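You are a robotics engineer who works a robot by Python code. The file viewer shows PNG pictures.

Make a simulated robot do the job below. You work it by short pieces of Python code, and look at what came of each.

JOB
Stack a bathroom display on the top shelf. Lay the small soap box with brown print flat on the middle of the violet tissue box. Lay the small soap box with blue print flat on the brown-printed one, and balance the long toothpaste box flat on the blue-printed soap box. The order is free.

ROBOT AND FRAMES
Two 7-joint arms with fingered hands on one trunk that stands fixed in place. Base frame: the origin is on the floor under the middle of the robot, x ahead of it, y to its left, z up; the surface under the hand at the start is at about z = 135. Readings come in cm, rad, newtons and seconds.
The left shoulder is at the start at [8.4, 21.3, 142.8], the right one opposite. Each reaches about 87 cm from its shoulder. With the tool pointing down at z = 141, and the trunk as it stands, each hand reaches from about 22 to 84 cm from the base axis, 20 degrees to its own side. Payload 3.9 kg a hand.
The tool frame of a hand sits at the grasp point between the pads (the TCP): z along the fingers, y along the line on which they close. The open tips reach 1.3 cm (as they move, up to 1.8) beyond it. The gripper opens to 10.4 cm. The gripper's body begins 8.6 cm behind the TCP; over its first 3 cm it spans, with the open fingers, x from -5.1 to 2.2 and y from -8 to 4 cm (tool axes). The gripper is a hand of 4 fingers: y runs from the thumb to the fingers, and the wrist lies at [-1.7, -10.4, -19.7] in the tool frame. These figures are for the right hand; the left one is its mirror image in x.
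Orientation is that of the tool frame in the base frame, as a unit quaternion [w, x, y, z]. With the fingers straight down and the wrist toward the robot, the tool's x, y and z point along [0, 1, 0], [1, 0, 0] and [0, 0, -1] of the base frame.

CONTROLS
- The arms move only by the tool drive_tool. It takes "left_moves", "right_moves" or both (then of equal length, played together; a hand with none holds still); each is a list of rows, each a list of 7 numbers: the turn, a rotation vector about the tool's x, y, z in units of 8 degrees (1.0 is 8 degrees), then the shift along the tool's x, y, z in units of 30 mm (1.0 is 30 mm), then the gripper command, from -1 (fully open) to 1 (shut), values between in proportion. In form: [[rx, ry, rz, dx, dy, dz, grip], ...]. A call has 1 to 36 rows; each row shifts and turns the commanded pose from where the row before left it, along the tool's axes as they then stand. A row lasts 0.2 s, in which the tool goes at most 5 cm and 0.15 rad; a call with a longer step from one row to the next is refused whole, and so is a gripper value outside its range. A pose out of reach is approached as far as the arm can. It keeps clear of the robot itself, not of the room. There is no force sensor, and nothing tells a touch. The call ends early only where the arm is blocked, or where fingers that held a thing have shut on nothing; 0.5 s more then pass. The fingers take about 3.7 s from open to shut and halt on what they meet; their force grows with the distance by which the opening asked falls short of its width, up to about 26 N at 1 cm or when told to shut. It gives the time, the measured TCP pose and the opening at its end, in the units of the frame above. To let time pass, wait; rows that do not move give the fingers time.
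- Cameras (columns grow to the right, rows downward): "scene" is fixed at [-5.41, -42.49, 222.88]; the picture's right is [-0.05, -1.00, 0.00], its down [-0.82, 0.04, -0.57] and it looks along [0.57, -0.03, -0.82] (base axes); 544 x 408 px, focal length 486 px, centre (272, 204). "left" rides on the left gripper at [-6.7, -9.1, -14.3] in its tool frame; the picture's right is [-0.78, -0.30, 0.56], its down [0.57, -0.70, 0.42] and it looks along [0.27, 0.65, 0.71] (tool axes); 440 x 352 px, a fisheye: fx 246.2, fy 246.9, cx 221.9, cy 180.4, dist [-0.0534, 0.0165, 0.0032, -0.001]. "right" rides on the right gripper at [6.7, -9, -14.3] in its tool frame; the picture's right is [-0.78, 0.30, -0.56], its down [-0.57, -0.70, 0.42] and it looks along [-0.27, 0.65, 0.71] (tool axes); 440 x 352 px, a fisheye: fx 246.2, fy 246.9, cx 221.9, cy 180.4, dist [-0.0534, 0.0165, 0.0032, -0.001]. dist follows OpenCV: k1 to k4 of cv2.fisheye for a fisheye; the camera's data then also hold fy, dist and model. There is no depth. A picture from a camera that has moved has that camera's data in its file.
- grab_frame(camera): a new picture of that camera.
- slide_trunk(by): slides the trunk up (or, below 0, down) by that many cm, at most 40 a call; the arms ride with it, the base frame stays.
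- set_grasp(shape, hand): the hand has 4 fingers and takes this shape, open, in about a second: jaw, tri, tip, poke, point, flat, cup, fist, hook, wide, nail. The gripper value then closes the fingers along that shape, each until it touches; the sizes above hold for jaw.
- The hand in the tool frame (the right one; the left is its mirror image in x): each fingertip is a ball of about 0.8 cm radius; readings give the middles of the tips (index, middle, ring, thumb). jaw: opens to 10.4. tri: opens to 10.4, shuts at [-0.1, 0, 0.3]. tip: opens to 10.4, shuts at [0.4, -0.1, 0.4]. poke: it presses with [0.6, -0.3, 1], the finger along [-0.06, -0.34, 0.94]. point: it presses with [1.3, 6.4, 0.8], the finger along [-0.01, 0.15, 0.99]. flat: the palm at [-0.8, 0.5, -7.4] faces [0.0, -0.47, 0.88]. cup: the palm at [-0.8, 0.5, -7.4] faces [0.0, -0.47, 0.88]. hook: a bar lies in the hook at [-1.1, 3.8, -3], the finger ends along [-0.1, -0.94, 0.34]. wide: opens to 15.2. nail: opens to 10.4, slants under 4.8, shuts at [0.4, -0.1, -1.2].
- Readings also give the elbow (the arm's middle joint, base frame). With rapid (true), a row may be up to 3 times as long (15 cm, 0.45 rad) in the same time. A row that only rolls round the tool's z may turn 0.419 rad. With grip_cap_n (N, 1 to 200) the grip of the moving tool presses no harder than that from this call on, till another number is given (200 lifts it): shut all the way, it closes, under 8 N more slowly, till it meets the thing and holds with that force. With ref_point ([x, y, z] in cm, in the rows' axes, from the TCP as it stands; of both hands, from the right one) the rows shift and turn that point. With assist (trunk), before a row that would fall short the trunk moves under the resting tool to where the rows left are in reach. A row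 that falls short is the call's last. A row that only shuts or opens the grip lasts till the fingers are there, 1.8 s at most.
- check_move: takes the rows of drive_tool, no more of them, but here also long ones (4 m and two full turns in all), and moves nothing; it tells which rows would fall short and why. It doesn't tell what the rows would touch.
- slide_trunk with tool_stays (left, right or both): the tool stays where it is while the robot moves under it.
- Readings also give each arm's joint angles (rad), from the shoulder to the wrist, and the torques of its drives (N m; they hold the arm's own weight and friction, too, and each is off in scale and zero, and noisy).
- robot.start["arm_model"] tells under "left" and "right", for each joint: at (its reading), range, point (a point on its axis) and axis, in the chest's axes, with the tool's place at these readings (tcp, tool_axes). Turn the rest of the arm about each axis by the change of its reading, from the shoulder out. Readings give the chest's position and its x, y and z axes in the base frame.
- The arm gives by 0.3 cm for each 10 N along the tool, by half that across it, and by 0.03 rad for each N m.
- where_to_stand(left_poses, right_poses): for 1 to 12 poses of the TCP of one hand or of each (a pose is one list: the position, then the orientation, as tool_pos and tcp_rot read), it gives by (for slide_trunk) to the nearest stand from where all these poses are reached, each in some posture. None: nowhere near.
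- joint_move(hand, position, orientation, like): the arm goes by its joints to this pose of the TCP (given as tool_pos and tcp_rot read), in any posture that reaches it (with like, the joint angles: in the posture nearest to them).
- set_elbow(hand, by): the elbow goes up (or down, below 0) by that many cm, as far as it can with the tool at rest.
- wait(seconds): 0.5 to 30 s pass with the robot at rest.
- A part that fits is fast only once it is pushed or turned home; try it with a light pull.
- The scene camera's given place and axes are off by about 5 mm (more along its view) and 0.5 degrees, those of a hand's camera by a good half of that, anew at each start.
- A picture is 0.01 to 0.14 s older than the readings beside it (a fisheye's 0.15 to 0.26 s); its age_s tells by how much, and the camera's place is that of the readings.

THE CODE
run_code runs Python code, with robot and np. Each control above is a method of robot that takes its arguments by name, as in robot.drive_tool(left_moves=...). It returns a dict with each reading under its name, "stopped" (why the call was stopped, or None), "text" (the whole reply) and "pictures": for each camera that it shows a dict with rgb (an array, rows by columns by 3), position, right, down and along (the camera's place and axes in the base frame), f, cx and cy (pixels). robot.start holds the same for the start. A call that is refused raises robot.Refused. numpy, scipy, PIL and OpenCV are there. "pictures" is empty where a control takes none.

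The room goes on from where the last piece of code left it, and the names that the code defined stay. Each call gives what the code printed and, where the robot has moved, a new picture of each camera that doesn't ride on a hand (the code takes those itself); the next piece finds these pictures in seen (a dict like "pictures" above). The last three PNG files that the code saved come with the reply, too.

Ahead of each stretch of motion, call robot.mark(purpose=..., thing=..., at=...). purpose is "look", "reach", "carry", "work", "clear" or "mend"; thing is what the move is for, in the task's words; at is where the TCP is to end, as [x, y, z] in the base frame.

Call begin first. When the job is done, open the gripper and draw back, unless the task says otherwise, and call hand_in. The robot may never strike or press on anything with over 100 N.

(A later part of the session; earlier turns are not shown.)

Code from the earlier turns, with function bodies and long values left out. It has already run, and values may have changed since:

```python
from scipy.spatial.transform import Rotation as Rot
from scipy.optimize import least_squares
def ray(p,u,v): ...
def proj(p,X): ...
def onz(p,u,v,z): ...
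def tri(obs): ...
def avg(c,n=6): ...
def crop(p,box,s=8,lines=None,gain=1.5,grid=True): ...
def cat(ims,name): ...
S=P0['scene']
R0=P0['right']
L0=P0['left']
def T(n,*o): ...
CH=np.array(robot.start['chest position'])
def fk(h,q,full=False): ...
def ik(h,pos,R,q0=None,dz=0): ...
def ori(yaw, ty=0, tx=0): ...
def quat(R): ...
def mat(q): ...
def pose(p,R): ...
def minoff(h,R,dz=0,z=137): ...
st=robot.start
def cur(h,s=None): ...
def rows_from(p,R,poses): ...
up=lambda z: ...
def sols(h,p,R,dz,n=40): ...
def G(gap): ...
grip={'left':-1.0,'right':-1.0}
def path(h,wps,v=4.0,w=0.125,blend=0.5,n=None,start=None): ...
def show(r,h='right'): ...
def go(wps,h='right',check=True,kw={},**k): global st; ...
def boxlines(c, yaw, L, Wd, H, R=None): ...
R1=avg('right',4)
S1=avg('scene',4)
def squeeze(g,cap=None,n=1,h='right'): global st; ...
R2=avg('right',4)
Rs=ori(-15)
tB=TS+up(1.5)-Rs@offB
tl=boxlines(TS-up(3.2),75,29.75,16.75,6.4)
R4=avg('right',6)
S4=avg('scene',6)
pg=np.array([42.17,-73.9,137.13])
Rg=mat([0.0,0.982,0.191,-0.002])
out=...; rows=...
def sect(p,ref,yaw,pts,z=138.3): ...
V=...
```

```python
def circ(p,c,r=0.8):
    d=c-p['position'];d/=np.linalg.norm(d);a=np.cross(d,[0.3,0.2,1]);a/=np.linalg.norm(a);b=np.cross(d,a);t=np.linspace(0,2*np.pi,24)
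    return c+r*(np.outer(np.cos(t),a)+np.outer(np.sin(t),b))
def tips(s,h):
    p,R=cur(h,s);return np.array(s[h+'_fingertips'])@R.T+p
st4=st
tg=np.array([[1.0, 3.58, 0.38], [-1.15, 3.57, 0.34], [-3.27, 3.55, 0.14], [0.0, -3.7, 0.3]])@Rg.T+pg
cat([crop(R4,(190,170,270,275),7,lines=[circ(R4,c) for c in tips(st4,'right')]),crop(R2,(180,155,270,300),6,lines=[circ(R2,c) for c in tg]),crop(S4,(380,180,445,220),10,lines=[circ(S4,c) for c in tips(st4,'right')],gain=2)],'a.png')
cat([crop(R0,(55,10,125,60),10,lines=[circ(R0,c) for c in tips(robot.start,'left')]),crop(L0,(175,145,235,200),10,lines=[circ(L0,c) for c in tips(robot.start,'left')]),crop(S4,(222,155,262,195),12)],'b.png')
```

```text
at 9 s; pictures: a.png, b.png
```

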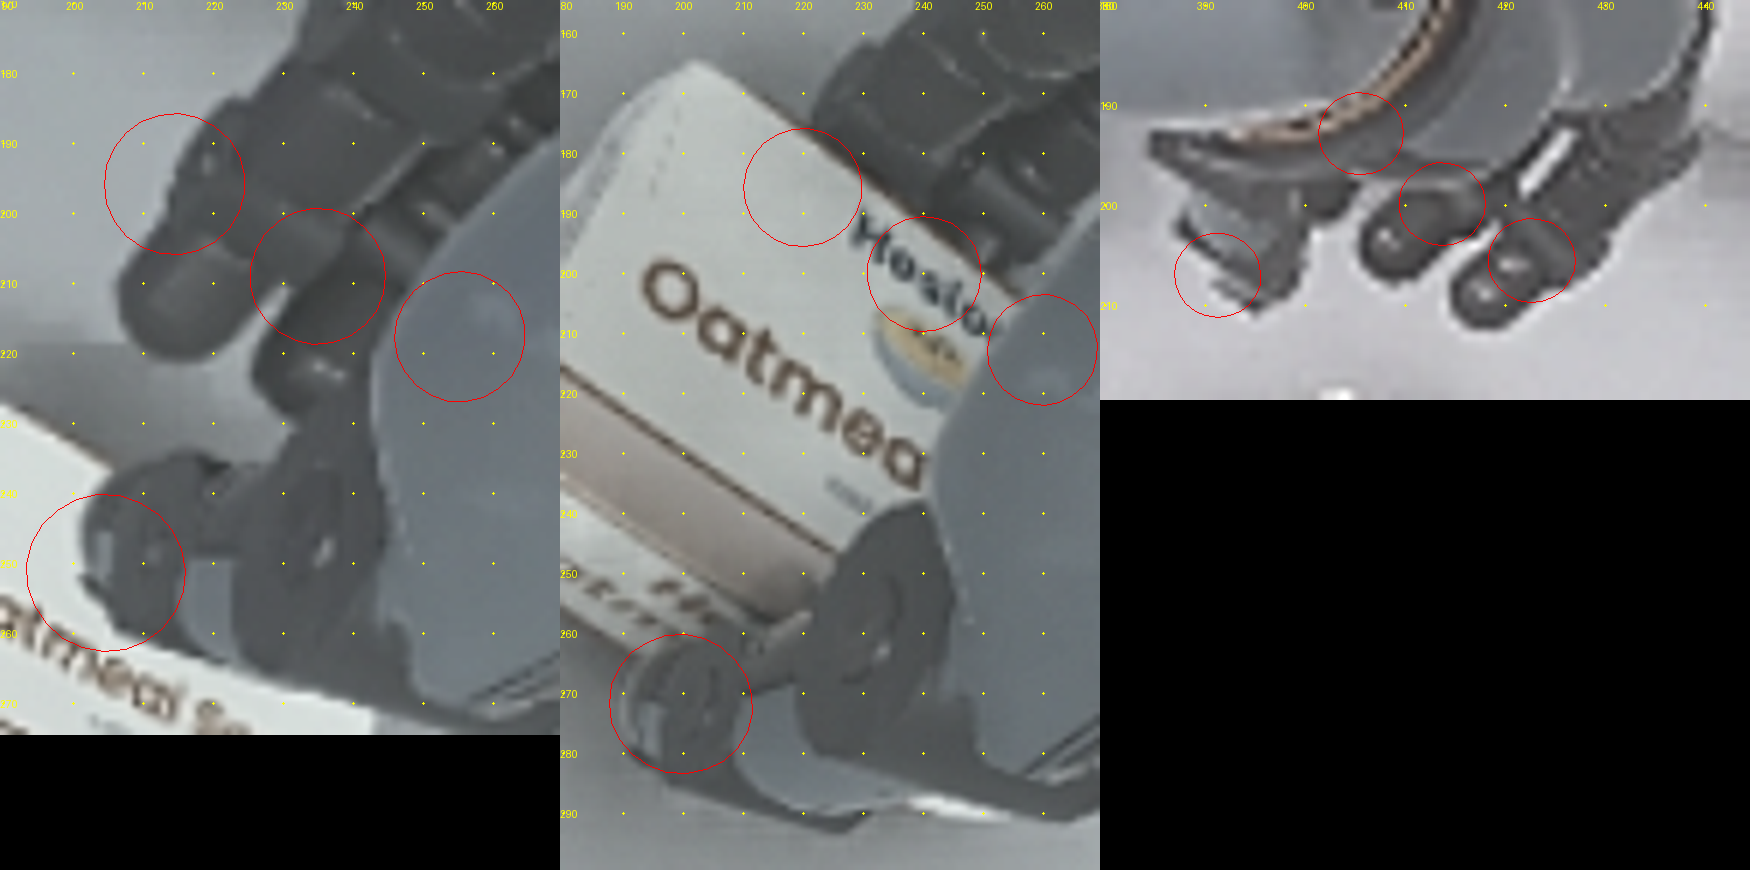

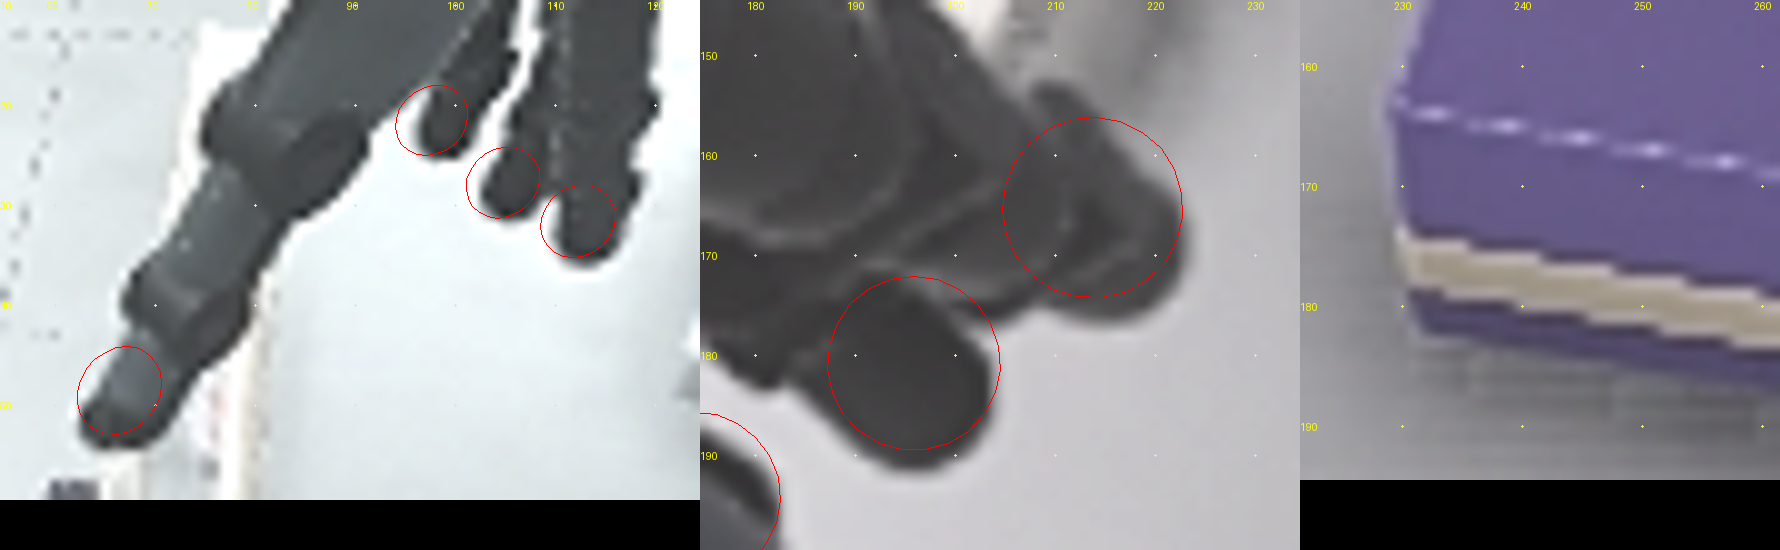

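```python
def corr(p,e):
    B=np.c_[p['right'],p['down'],p['along']]; B2=B@Rot.from_rotvec(np.radians(e[3:6])).as_matrix()
    q=dict(p); q['position']=p['position']+B@e[:3]; q['right'],q['down'],q['along']=B2.T; return q
cams={'S':(S,0),'R0':(R0,1),'R1':(R1,1),'R4':(R4,1),'L0':(L0,2)}
OBS={'flt':[('S',247.5,110.5),('R0',226,107.5),('L0',355,33)],
'nlt':[('S',229.3,163.3),('R0',191,130),('L0',409.5,85.5)],
'nlb':[('S',231.3,182.6),('R0',179,145),('L0',409.5,115)],
'nls1':[('S',230,174),('R0',184.5,138),('L0',410,102)],
'nls2':[('S',230.7,178),('R0',181.5,141.7),('L0',410,109.3)],
'lab':[('S',295,187.3),('R0',224,185)],
'nrs1':[('S',363.5,195.8),('R1',31,173),('R4',101.5,200)],
'nrs2':[('S',362.5,200),('R1',32,181),('R4',99.5,205.3)],
'nrb':[('S',361.5,203.6),('R1',33,188),('R4',97.5,209.3)],
'frt':[('S',373,129.5),('R1',28,27.5),('R4',97.7,62)],
'O':[('S',407.8,235.3),('R1',163.3,231.3),('R0',278.2,277)],
'logo':[('S',423.7,246),('R0',282.7,288.7),('R1',199.3,238.3)],
'O2':[('S',396,228.8),('R4',184.7,253.3)],
'lL':[('S',386.7,229.3),('R4',168.3,261.5)],
'lR':[('S',418.5,260.5),('R4',236,295)],
'drop':[('S',303.8,294),('R0',183,282.2)],
'M':[('S',288,296.5),('R0',168.7,275.8)],
'pfr':[('S',79.7,73.3),('R0',142.5,19.5),('L0',165.5,124)],
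'pnr':[('S',107,113.5),('R0',137.3,43.8),('L0',210.3,135)]}
tL=tips(robot.start,'left');tR=tips(robot.start,'right')
KN=[('R0',tL[0],113,32.5),('R0',tL[1],105.6,28.2),('R0',tL[2],99,22),('R0',tL[3],66.5,50),('L0',tL[0],215,168),('L0',tL[1],195.7,183),('R0',tR[0],229.5,167),('R0',tR[1],248.5,182),('S',tL[3],69.5,190),('S',tL[0],87.5,140.5)]
def BA():
    names=list(OBS); X0=np.array([tri([(cams[c][0],u,v) for c,u,v in OBS[n]])[0] for n in names])
    def f(x):
        E=x[:18].reshape(3,6);X=x[18:].reshape(-1,3);C={k:corr(p,E[i]) for k,(p,i) in cams.items()};r=[]
        for n,Xi in zip(names,X):
            for c,u,v in OBS[n]: r+=list((proj(C[c],Xi)[0]-[u,v])/(0.5 if c=='S' else 0.8))
        for c,Xi,u,v in KN: r+=list((proj(C[c],Xi)[0]-[u,v])/1.3)
        r+=list((E/np.array([[.5,.5,.8,.5,.5,.5],[.28]*6,[.28]*6])).ravel()); return r
    s=least_squares(f,np.r_[np.zeros(18),X0.ravel()],loss='soft_l1'); sd=np.sqrt(np.diag(np.linalg.inv(s.jac.T@s.jac)))
    E=s.x[:18].reshape(3,6);print(E,s.cost)
    for n,Xi,d in zip(names,s.x[18:].reshape(-1,3),sd[18:].reshape(-1,3)):print(n,Xi,d)
    return E
E=BA()
```

```text
[[ 0.27  0.06 -0.38  0.08 -0.19  0.15]
 [-0.07 -0.1  -0.29 -0.07 -0.09 -0.01]
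 [-0.1  -0.2   0.07  0.12  0.2  -0.19]] 14.740458052593944
flt [ 78.98 -41.05 141.69] [0.47 0.15 0.41]
nlt [ 62.8  -36.7  141.74] [0.33 0.13 0.37]
nlb [ 62.66 -36.69 135.28] [0.34 0.12 0.43]
nls1 [ 62.59 -36.63 138.46] [0.33 0.12 0.39]
nls2 [ 62.62 -36.66 136.86] [0.34 0.12 0.41]
lab [ 58.72 -50.86 137.62] [0.69 0.19 0.88]
nrs1 [ 55.07 -65.45 138.15] [0.3  0.18 0.54]
nrs2 [ 55.02 -65.4  136.72] [0.29 0.16 0.51]
nrb [ 54.97 -65.32 135.44] [0.27 0.15 0.52]
frt [ 71.69 -69.94 141.17] [0.5  0.23 0.41]
O [ 44.61 -72.85 138.38] [0.11 0.18 0.29]
logo [ 42.04 -75.45 138.24] [0.1  0.17 0.26]
O2 [ 46.18 -70.65 138.57] [0.11 0.17 0.29]
lL [ 46.32 -68.72 138.25] [0.11 0.16 0.3 ]
lR [ 38.77 -73.63 138.27] [0.11 0.17 0.26]
drop [ 32.97 -50.47 138.15] [0.29 0.18 0.68]
M [ 32.76 -47.47 137.9 ] [0.31 0.17 0.76]
pfr [ 98.38   2.71 138.76] [1.41 0.61 0.94]
pnr [ 83.05  -6.61 138.73] [1.15 0.42 0.93]
at 9 s; pictures: none, as the robot has not moved
```

```python
_rf=rows_from
def rows_from(p,R,poses):
    return [[round(x,5) for x in r[:6]]+[round(r[6],3)] for r in _rf(p,R,poses)]
CI={'scene':0,'right':1,'left':2}
def pic(c,n=4): return corr(avg(c,n),E[CI[c]])
cB=np.array([43.68,-72.94,136.7]);Rb=ori(-56.9);gB=cB+0.5*Rb[:,0];gB[2]=136.45
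robot.mark(purpose='mend',thing='small soap box with brown print',at=gB.tolist())
grip['right']=G(9)
go([(gB+up(7),Rb,G(9)),(gB+up(4),Rb,G(9))],n=12)
R5=pic('right')
bl=boxlines(cB,33.1,9.0,6.2,3.25)
crop(R5,(110,120,330,330),4,lines=bl,gain=1.2).save('a.png')
```

```text
t 11.7 stopped None
  tool_pos [43.8, -72.77, 140.71]
  tcp_rot [0.001, 0.959, 0.282, 0.002]
  finger_gap 9.01
  fingertips [[1.21, 5.29, 0.43], [-1.06, 5.23, 0.37], [-3.41, 5.31, 0.03], [0.04, -5.31, 0.29]]
  joint angles [0.501, 2.171, -0.616, 1.435, 1.691, -1.119, 0.789]
  joint torques [5.12, 18.03, 8.27, -5.33, -0.74, 0.66, 0.03]
  elbow [7.06, -46.77, 155.08]
  chest [0.0, 0.0, 139.48]
  rows 12 err [-0.3  -0.1   0.26] [-0.04 -0.25 -0.33]
at 12 s; pictures: scene, a.png
```

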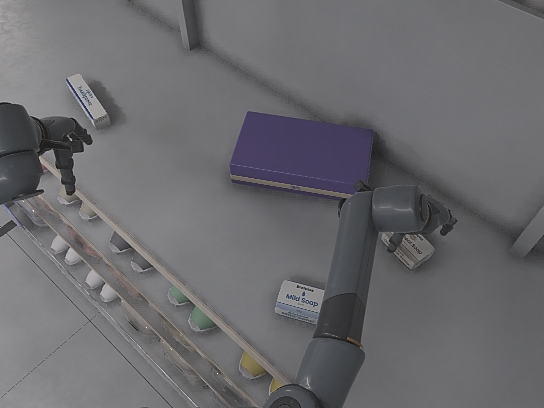

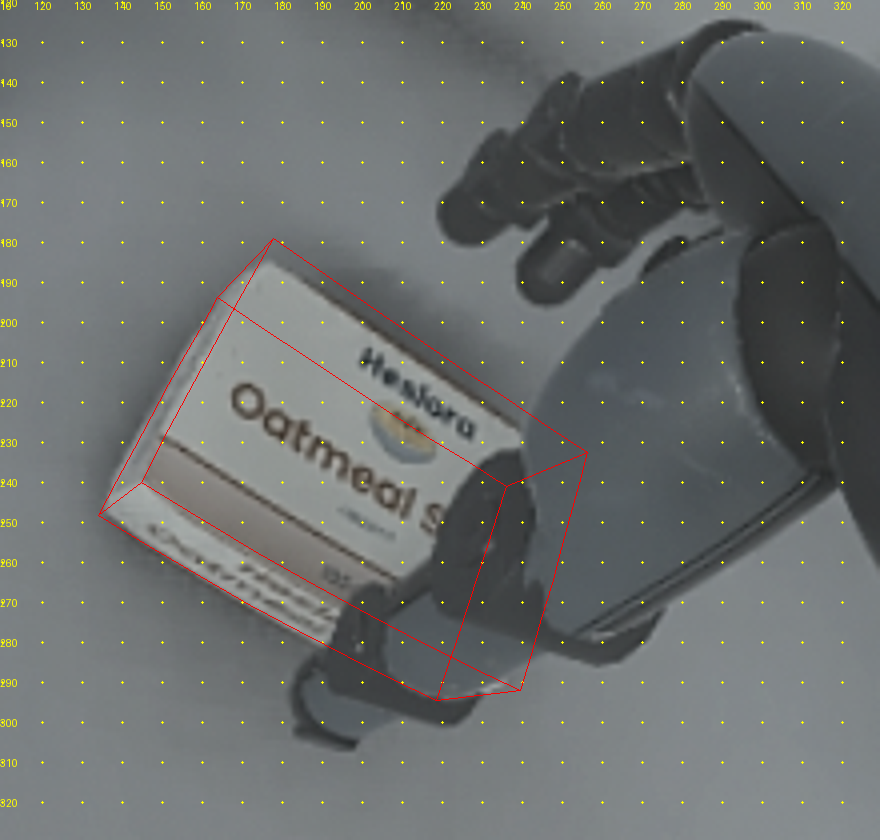

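```python
robot.mark(purpose='mend',thing='small soap box with brown print',at=gB.tolist())
go([(gB,Rb,G(8.2))],v=1.5)
squeeze(1,200)
R6=pic('right');S6=pic('scene')
cat([crop(R6,(130,130,310,320),5,lines=bl+[circ(R6,c) for c in tips(st,'right')],gain=1.3),crop(S6,(365,190,465,285),8,gain=1.6)],'a.png')
```

```text
t 13.0 stopped None
  tool_pos [44.22, -72.73, 136.28]
  tcp_rot [-0.001, 0.958, 0.287, -0.003]
  finger_gap 8.39
  fingertips [[1.13, 4.8, 0.47], [-1.07, 4.86, 0.4], [-3.46, 4.91, -0.04], [-0.04, -4.98, 0.33]]
  joint angles [0.48, 2.178, -0.702, 1.506, 1.682, -1.009, 0.841]
  joint torques [4.46, 17.96, 8.15, -5.78, -0.78, 0.57, 0.06]
  elbow [6.93, -46.89, 154.6]
  chest [0.0, 0.01, 139.48]
  rows 5 err [ 0.12 -0.06 -0.17] [0.01 0.36 0.25]
t 14.9 stopped None
  tool_pos [44.22, -72.75, 136.26]
  tcp_rot [-0.001, 0.958, 0.287, -0.002]
  finger_gap 5.24
  fingertips [[0.97, 3.29, 0.47], [-1.1, 3.37, 0.43], [-3.24, 3.27, -0.04], [0.04, -3.94, 0.33]]
  joint angles [0.48, 2.18, -0.703, 1.506, 1.684, -1.007, 0.841]
  joint torques [5.06, 18.2, 8.37, -6.23, -0.81, 0.57, -0.01]
  elbow [6.5, -47.05, 154.93]
  chest [0.0, 0.0, 139.48]
at 15 s; pictures: scene, a.png
```

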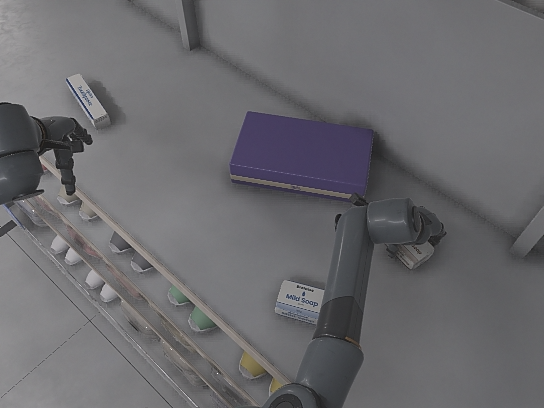

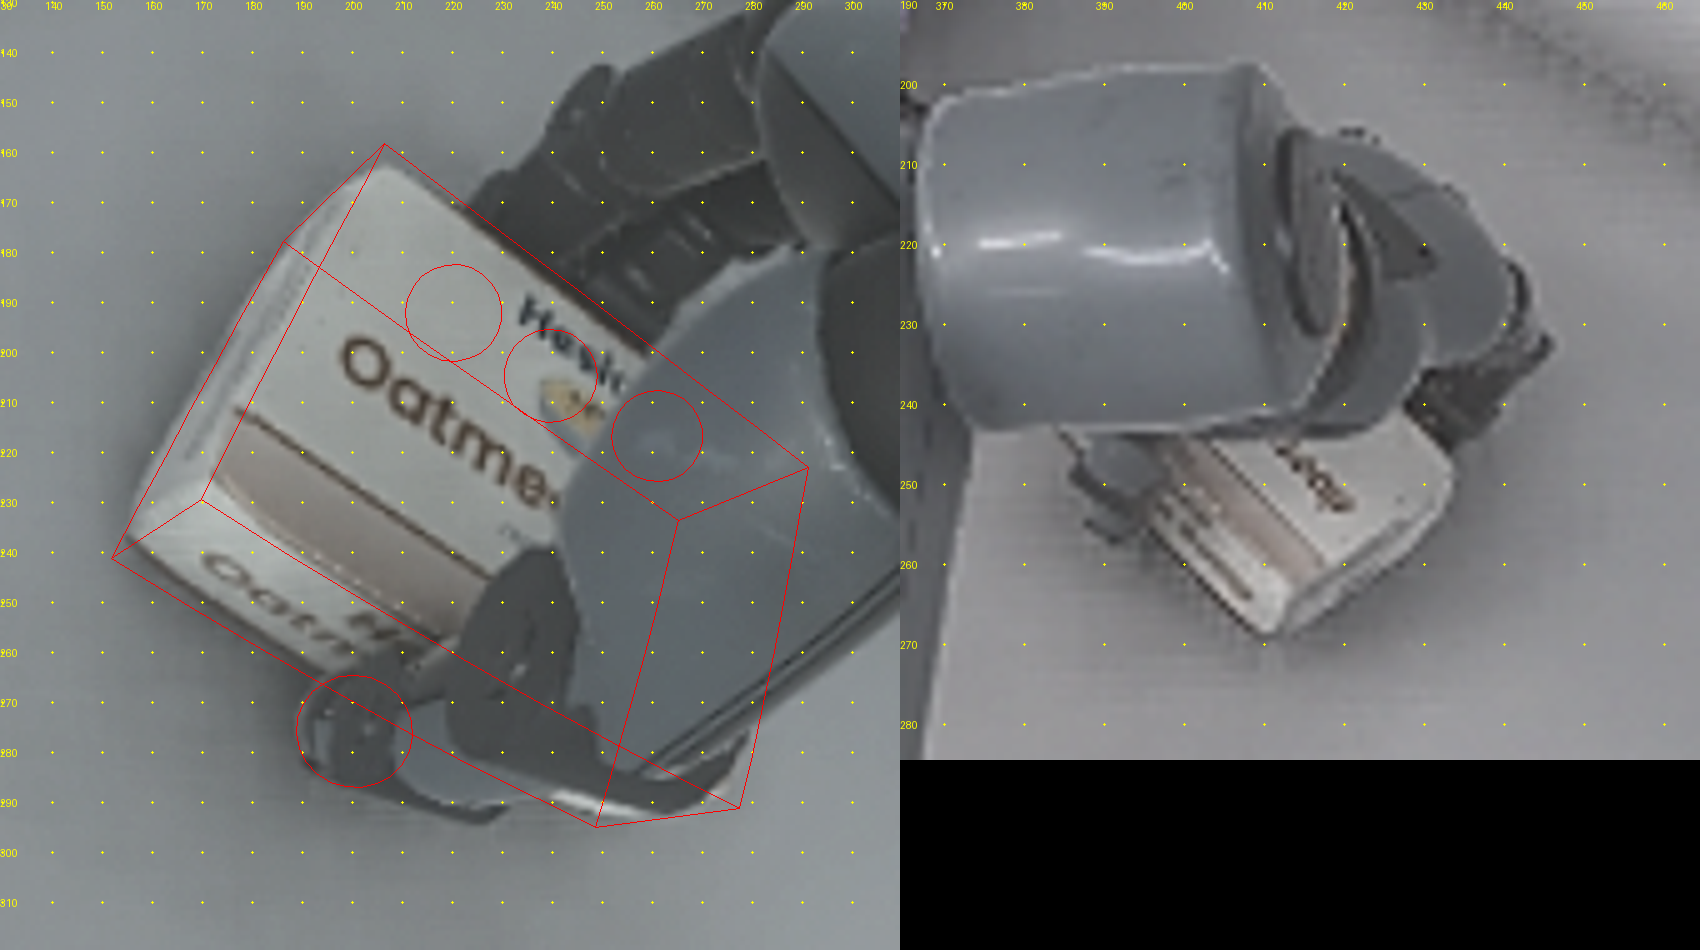

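```python
p,R=cur('right'); zgB=p[2]; offB=R.T@(cB-p); RoB=R.T@Rot.from_euler('z',33.1,degrees=True).as_matrix(); print(offB)
TS=np.array([67.15,-53.3,141.45])
tB=TS+up(1.65)-Rs@offB; print(tB)
robot.mark(purpose='carry',thing='small soap box with brown print',at=tB.tolist())
go([(p+up(2.5),R,1)],v=0.8)
R7=pic('right');S7=pic('scene')
cat([crop(R6,(130,130,310,320),5,gain=1.3),crop(R7,(130,130,310,320),5,gain=1.3)],'a.png')
```

```text
[-0.56 -0.14 -0.44]
[ 67.43 -52.8  142.66]
t 16.5 stopped None
  tool_pos [44.39, -72.73, 138.77]
  tcp_rot [-0.001, 0.958, 0.287, -0.002]
  finger_gap 5.14
  fingertips [[0.97, 3.29, 0.47], [-1.1, 3.37, 0.43], [-3.24, 3.27, -0.04], [0.04, -3.94, 0.33]]
  joint angles [0.496, 2.161, -0.641, 1.459, 1.677, -1.087, 0.806]
  joint torques [4.98, 18.32, 8.67, -5.62, -0.85, 0.66, 0.03]
  elbow [7.03, -47.11, 154.77]
  chest [0.02, -0.03, 139.48]
  rows 6 err [0.17 0.02 0.01] [0. 0. 0.]
at 16 s; pictures: scene, a.png
```

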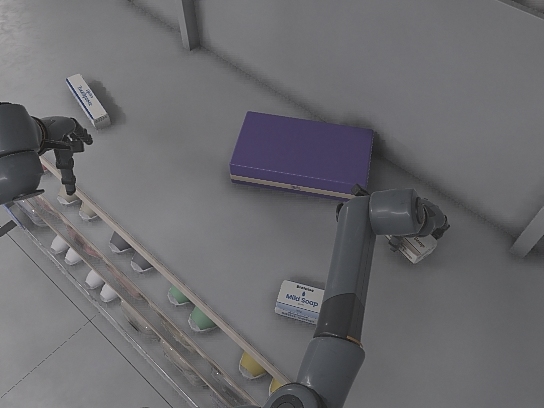

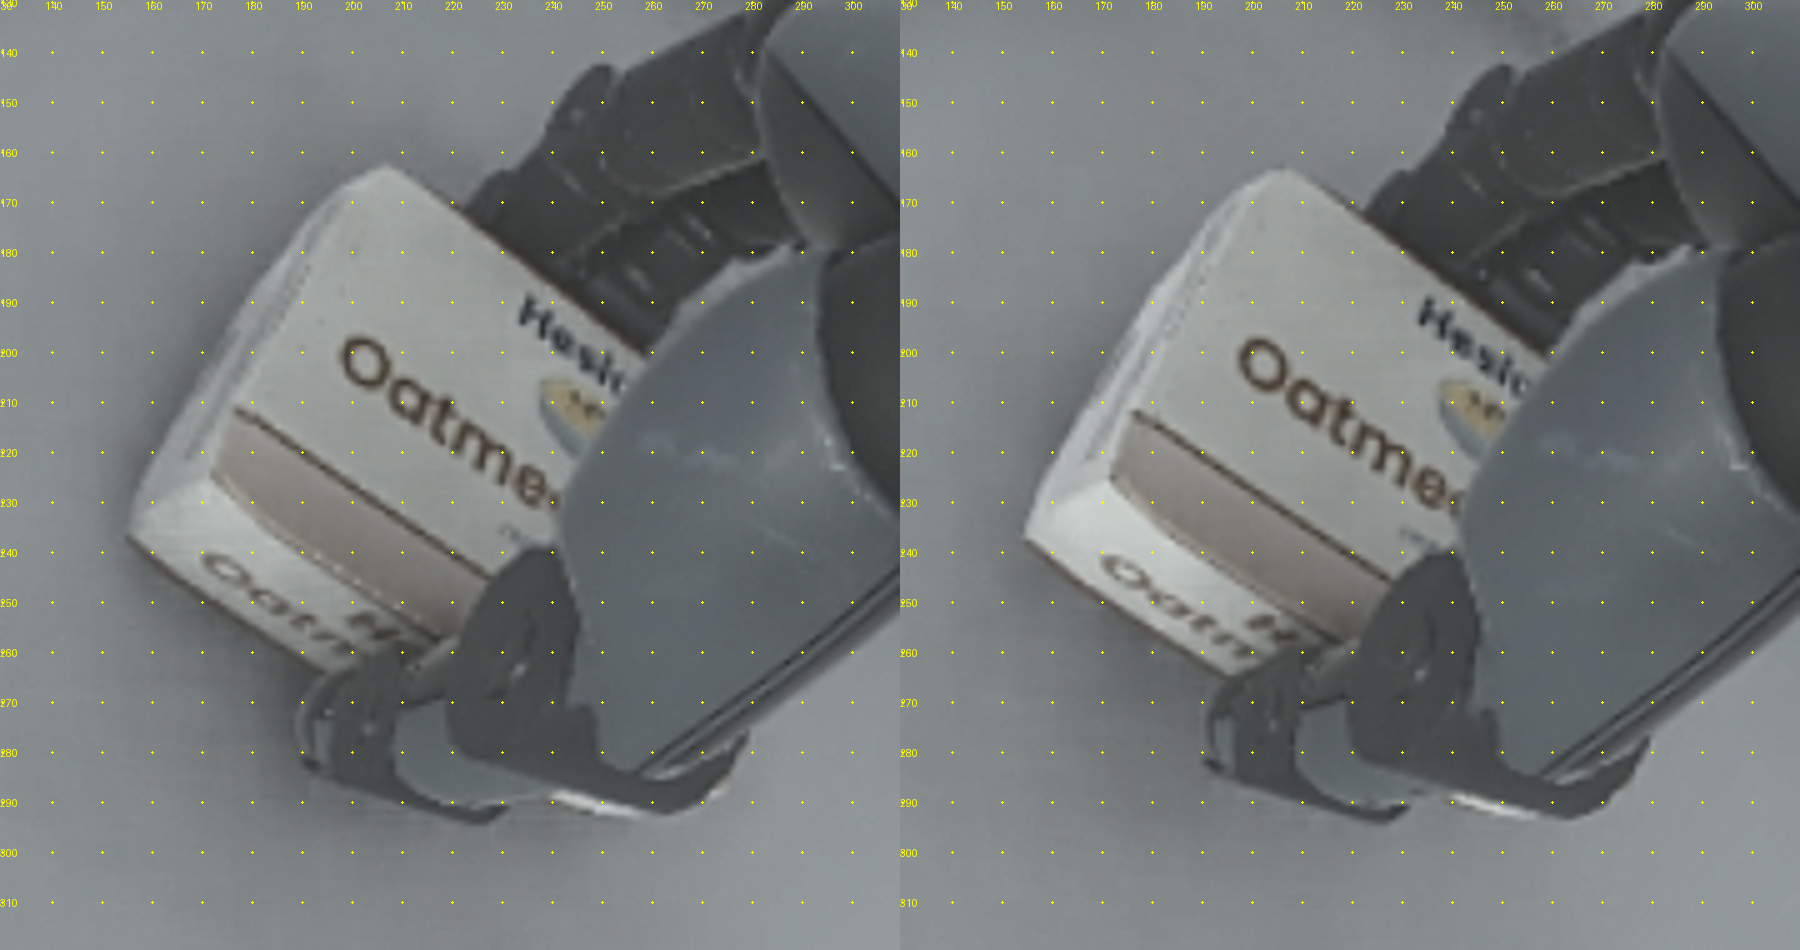

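```python
def simq(h,q,outs,dz=0,sub=1):
    res=[]
    for p,R,g in outs:
        q,e=ik(h,p,R,q,dz); res.append((q,fk(h,q,True)[2][3]+CH+up(dz),e))
    return res
for a in simq('right',[0.499, 2.199, -0.731, 1.515, 1.616, -1.094, 1.033],out[:5]): print(a[0],a[1])
p,R=cur('right')
wp=[(p+up(3),R,1),(p+[5,4,7.5],ori(-48),1),(tB+[-2,-1.5,4],ori(-18),1),(tB+up(1.8),Rs,1)]
rows,out2=path('right',wp,v=3)
print()
for o,a in zip(out2,simq('right',st['right_joint angles'],out2)): print(o[0],a[0],a[1])
for q,e in sols('right',tB,Rs,0,40): print(q,e)
```

```text
[ 0.5   2.18 -0.69  1.48  1.61 -1.14  1.  ] [  6.56 -46.89 154.93]
[ 0.51  2.15 -0.61  1.43  1.59 -1.22  0.96] [  6.93 -47.16 154.52]
[ 0.53  2.07 -0.48  1.37  1.52 -1.34  0.9 ] [  8.01 -47.97 153.11]
[ 0.69  1.91 -0.39  1.32  1.34 -1.5   0.82] [ 10.46 -49.28 150.02]
[ 0.88  1.77 -0.41  1.28  1.22 -1.6   0.73] [ 13.34 -49.56 148.19]

[ 44.44 -72.69 139.92] [ 0.5   2.14 -0.6   1.43  1.66 -1.13  0.79] [  7.24 -47.37 154.18]
[ 44.97 -72.26 141.93] [ 0.51  2.09 -0.51  1.38  1.62 -1.21  0.75] [  7.84 -47.82 153.39]
[ 46.64 -70.93 143.79] [ 0.59  1.97 -0.41  1.34  1.49 -1.35  0.71] [  9.46 -48.91 151.06]
[ 48.54 -69.4  145.41] [ 0.77  1.82 -0.39  1.3   1.34 -1.48  0.64] [ 12.11 -49.6  148.62]
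[ 50.59 -67.64 146.24] [ 0.9   1.73 -0.41  1.27  1.26 -1.54  0.59] [ 14.44 -49.55 147.47]
[ 52.78 -65.68 146.35] [ 0.98  1.66 -0.44  1.26  1.22 -1.56  0.55] [ 16.32 -49.27 146.79]
[ 54.98 -63.7  146.41] [ 1.05  1.59 -0.46  1.25  1.19 -1.57  0.51] [ 18.19 -48.8  146.32]
[ 57.18 -61.72 146.46] [ 1.12  1.52 -0.49  1.22  1.17 -1.58  0.47] [ 20.08 -48.14 146.03]
[ 59.38 -59.74 146.51] [ 1.19  1.45 -0.51  1.18  1.16 -1.58  0.42] [ 21.98 -47.28 145.92]
[ 61.58 -57.76 146.57] [ 1.25  1.38 -0.54  1.13  1.14 -1.58  0.37] [ 23.88 -46.21 145.99]
[ 63.77 -55.79 146.59] [ 1.32  1.31 -0.57  1.06  1.13 -1.57  0.31] [ 25.75 -44.92 146.23]
[ 65.71 -54.13 146.05] [ 1.36  1.25 -0.59  1.01  1.13 -1.54  0.26] [ 27.18 -43.8  146.28]
[ 66.87 -53.22 145.05] [ 1.35  1.22 -0.6   0.99  1.13 -1.52  0.24] [ 27.8  -43.35 145.95]
[ 67.43 -52.8  144.46] [ 1.35  1.21 -0.6   0.98  1.13 -1.51  0.23] [ 28.08 -43.15 145.74]
[ 1.26  0.83  0.13  0.92  0.41 -1.69 -0.01] [ 33.44 -37.44 140.67]
[ 1.28  0.79  0.18  0.9   0.34 -1.7  -0.04] [ 33.89 -36.71 140.73]
[ 1.31  0.73  0.29  0.87  0.2  -1.7  -0.1 ] [ 34.68 -35.32 141.03]
[1.35 0.66 0.88 0.9  2.84 1.7  2.63] [ 34.96 -34.79 141.07]
[ 1.32  0.73  0.31  0.87  0.19 -1.7  -0.11] [ 34.77 -35.14 141.09]
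[ 1.26  0.93  0.37  0.75 -2.84  1.65  2.86] [ 31.46 -40.15 141.9 ]
[ 1.26  1.19 -0.49  1.03  1.07 -1.52  0.24] [ 28.06 -43.49 143.85]
[ 1.33  1.28 -0.72  1.06  1.24 -1.44  0.28] [ 26.64 -44.34 145.79]
[ 1.58  0.51  0.97  0.72 -0.59 -1.58 -0.37] [ 36.75 -29.08 145.9 ]
[ 1.42  1.34 -0.92  1.07  1.36 -1.37  0.3 ] [ 25.66 -44.67 147.54]
[1.86 0.42 1.75 1.08 1.84 1.39 2.26] [ 36.27 -25.44 151.  ]
[ 1.76  1.42 -1.5   1.09  1.64 -1.2   0.32] [ 24.01 -44.23 151.97]
[ 1.83  1.42 -1.62  1.08  1.7  -1.17  0.31] [ 23.81 -43.95 152.84]
[ 1.95  1.4  -1.82  1.08  1.8  -1.12  0.3 ] [ 23.59 -43.33 154.32]
[2.   0.46 1.96 1.08 1.61 1.25 2.24] [ 34.85 -25.28 154.58]
[ 2.02  1.39 -1.92  1.07  1.85 -1.09  0.29] [ 23.52 -42.93 155.07]
[ 2.05  1.32 -2.26  0.68 -0.84  1.07  2.98] [ 24.72 -42.02 155.13]
[2.16 0.57 2.22 1.06 1.28 1.08 2.26] [ 32.28 -26.75 158.55]
[2.3  0.77 2.55 1.   0.81 0.93 2.4 ] [ 28.74 -30.71 161.29]
at 16 s; pictures: none, as the robot has not moved
```

```python
robot.mark(purpose='carry',thing='small soap box with brown print',at=tB.tolist())
st=robot.slide_trunk(by=4); show(st)
p,R=cur('right')
go([(p+[3,2.5,3.2],ori(-51),1),(tB+[-2,-1.5,3.5],ori(-18),1),(tB+up(1.6),Rs,1)],v=3)
R8=pic('right');S8=pic('scene');L8=pic('left')
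p,R=cur('right')
tl=boxlines(TS-up(3.25),75,29.8,16.9,6.5)
hl=boxlines(p+R@offB,0,9,6.0,3.25,R@RoB)
crop(R8,(0,0,440,352),3,lines=tl+hl,gain=1.2,grid=False).save('a.png')
cat([crop(S8,(215,90,385,215),5,lines=tl+hl,gain=1.4),crop(R8,(130,130,310,320),5,gain=1.3)],'b.png')
```

```text
t 17.6 stopped None
  tool_pos [44.19, -72.63, 142.59]
  tcp_rot [-0.002, 0.958, 0.287, -0.003]
  finger_gap 5.12
  fingertips [[0.97, 3.29, 0.47], [-1.08, 3.28, 0.48], [-3.21, 3.17, 0.04], [0.11, -3.85, 0.34]]
  joint angles [0.487, 2.169, -0.642, 1.464, 1.684, -1.079, 0.808]
  joint torques [5.33, 17.73, 9.15, -6.37, -0.87, 0.54, -0.01]
  elbow [7.01, -46.8, 158.42]
  chest [0.09, -0.12, 143.4]
t 20.7 stopped None
  tool_pos [67.35, -52.84, 144.45]
  tcp_rot [0.004, 0.793, 0.609, 0.001]
  finger_gap 5.02
  fingertips [[0.97, 3.29, 0.47], [-1.08, 3.28, 0.48], [-3.21, 3.17, 0.04], [0.11, -3.85, 0.34]]
  joint angles [1.176, 1.241, -0.518, 1.126, 1.124, -1.459, 0.29]
  joint torques [11.33, 11.45, 7.89, 3.8, -0.6, 0.84, 0.02]
  elbow [26.57, -44.83, 146.84]
  chest [0.04, -0.08, 143.4]
  rows 13 err [-0.08 -0.04  0.19] [-0.29 -0.37  0.05]
at 21 s; pictures: scene, a.png, b.png
```

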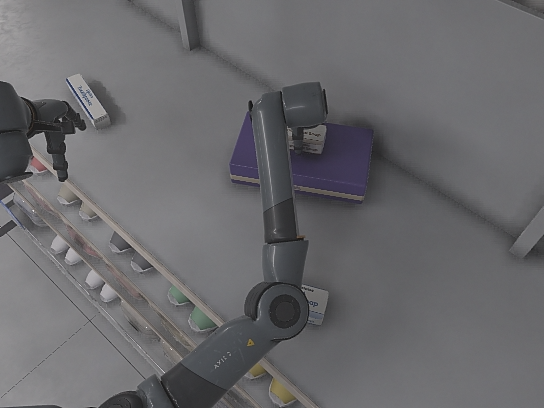

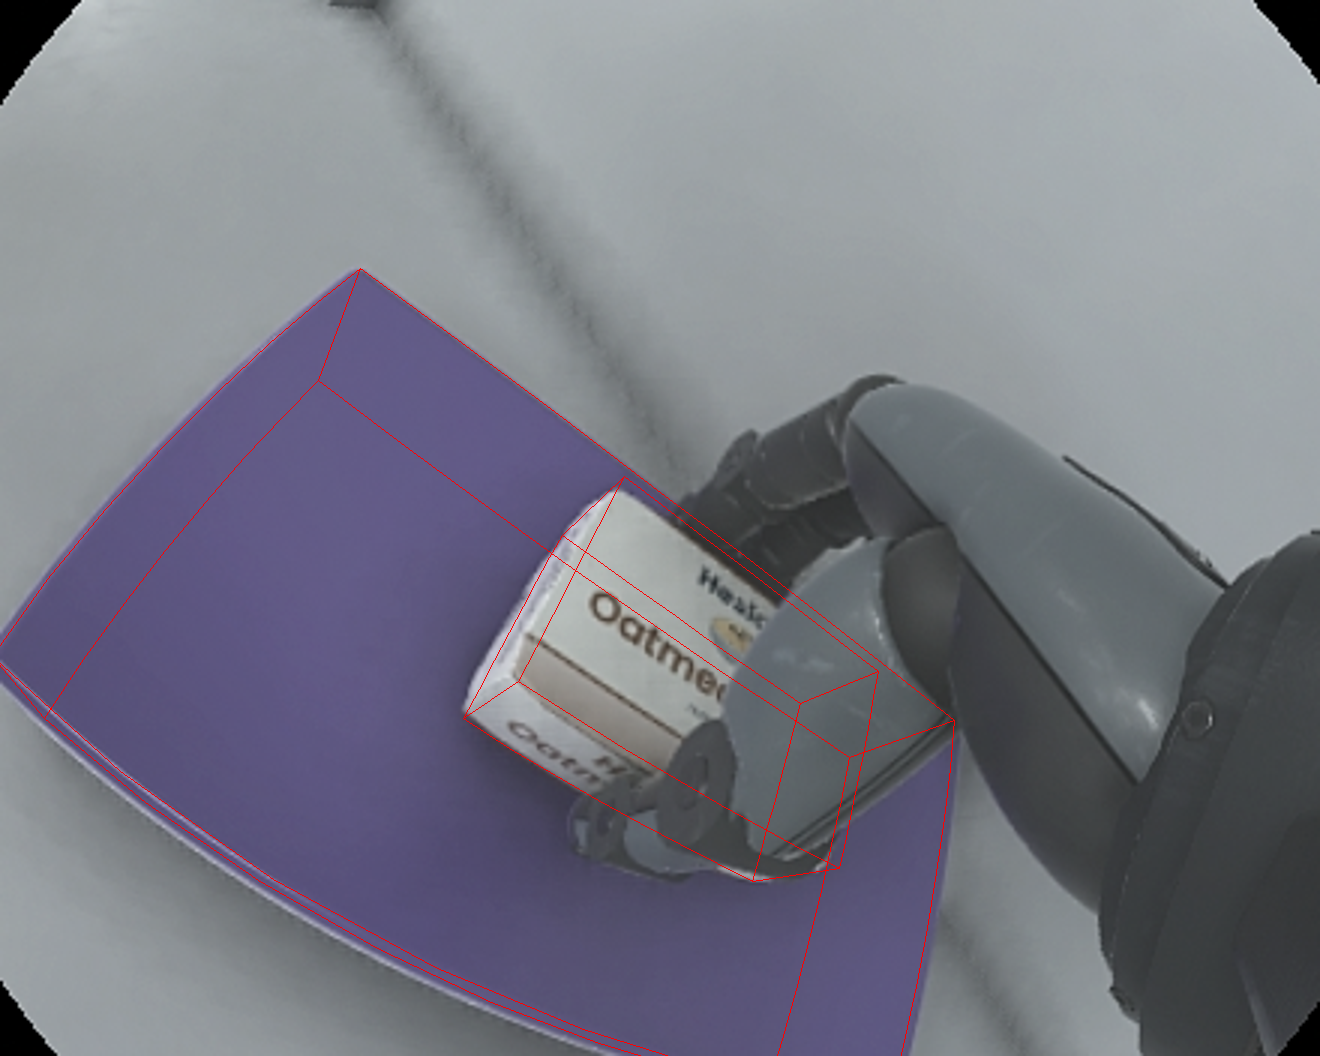

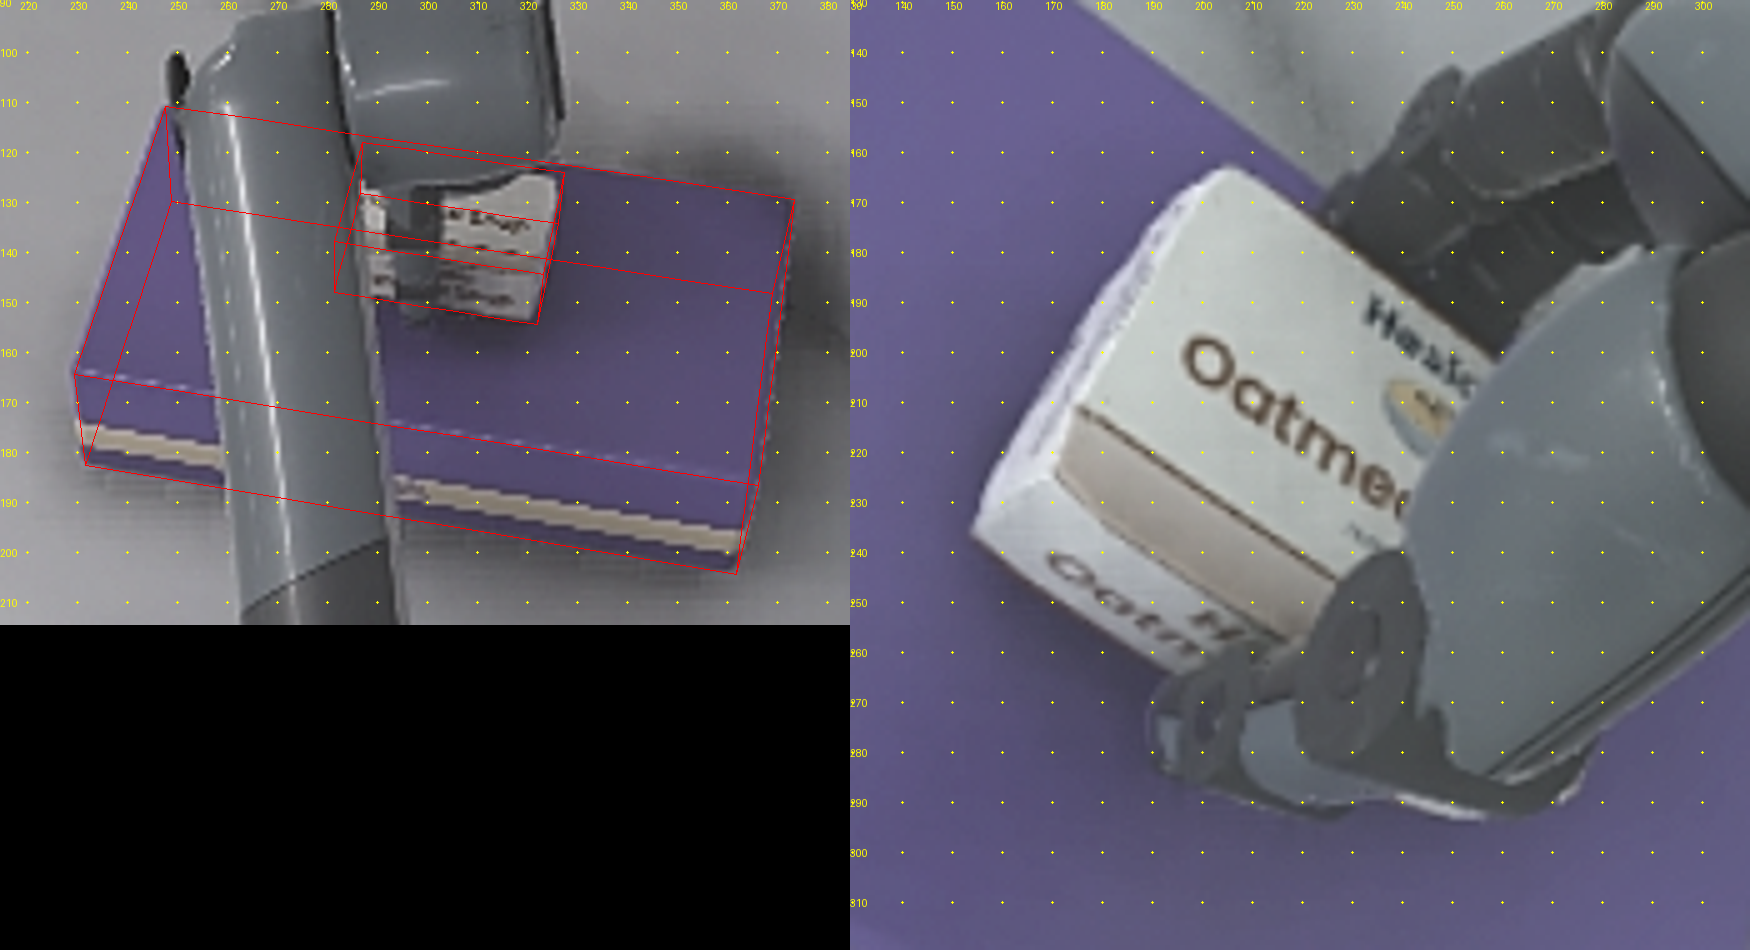

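```python
Sc=corr(S,E[0]);R0c=corr(R0,E[1]);L0c=corr(L0,E[2])
T('flt',(R8,119.7,88.3),(R0c,226,107.5),(L0c,355,33),(Sc,247.5,110.5))
tB[2]=142.8
robot.mark(purpose='carry',thing='small soap box with brown print',at=tB.tolist())
p,R=cur('right')
go([(tB,R,1)],v=0.8)
R9=pic('right',2)
robot.mark(purpose='clear',thing='small soap box with brown print',at=(tB+up(6)).tolist())
squeeze(G(8.8))
R10=pic('right');S10=pic('scene')
cat([crop(R9,(130,130,310,320),5,gain=1.3),crop(R10,(130,130,310,320),5,gain=1.3)],'a.png')
# plan the blue soap
pts=[(284,279.3),(329.3,291),(322.3,320.3),(275.3,307)]
X=np.array([onz(Sc,u,v,138.25) for u,v in pts]);print(X,X.mean(0))
cL=np.array([31.95,-50.15,136.7]);Rl=ori(-19.4);gL=cL+0.5*Rl[:,0];gL[2]=136.35
p,R=cur('right')
wp=[(p+up(6),R,G(8.8)),(p+[-8,0.5,7],R,G(9)),(gL+[3,0,9],Rl,G(9)),(gL+up(4.2),Rl,G(9)),(gL,Rl,G(8.2))]
rows,o=path('right',wp);print(robot.check_move(right_moves=rows)['text'])
bll=boxlines(cL,70.6,9,6,3.25)
cat([crop(Sc,(265,270,340,335),8,lines=bll),crop(R0c,(142,250,205,320),8,lines=bll),crop(S10,(265,270,340,335),8,lines=bll)],'b.png')
```

```text
flt [ 79.   -41.05 141.68] [0.06, 0.1, 0.04, 0.02]
t 22.0 stopped None
  tool_pos [67.64, -52.69, 143.29]
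  tcp_rot [0.004, 0.793, 0.609, 0.002]
  finger_gap 4.99
  fingertips [[1.0, 3.2, 0.41], [-1.08, 3.28, 0.48], [-3.21, 3.17, 0.04], [-0.18, -3.89, 0.38]]
  joint angles [1.143, 1.241, -0.511, 1.138, 1.124, -1.438, 0.298]
  joint torques [9.39, 9.04, 5.24, 1.98, -0.52, 0.3, -0.07]
  elbow [26.53, -44.85, 146.15]
  chest [0.0, 0.07, 143.35]
  rows 4 err [0.21 0.11 0.49] [ 0.07 -0.09  0.  ]
t 23.7 stopped None
  tool_pos [67.58, -52.76, 143.22]
  tcp_rot [0.005, 0.793, 0.609, 0.002]
  finger_gap 9.09
  fingertips [[1.14, 4.7, 0.5], [-1.12, 5.53, 0.39], [-3.39, 5.14, 0.09], [0.06, -4.95, 0.38]]
  joint angles [1.136, 1.244, -0.51, 1.148, 1.122, -1.433, 0.302]
  joint torques [9.6, 8.78, 5.61, 2.12, -0.4, 0.27, -0.03]
  elbow [26.22, -44.66, 146.25]
  chest [0.0, 0.07, 143.35]
[[ 36.18 -46.92 138.25]
 [ 33.27 -55.33 138.25]
 [ 27.55 -53.35 138.25]
 [ 30.6  -44.93 138.25]] [ 31.9  -50.13 138.25]
every row is in reach
right fingertips at the last pose, as now bent (base frame): [[36.9, -50.2, 135.7], [36.9, -52.5, 135.7], [35.7, -54.5, 136.1], [27.5, -48.0, 135.8]]
at 24 s; pictures: scene, a.png, b.png
```

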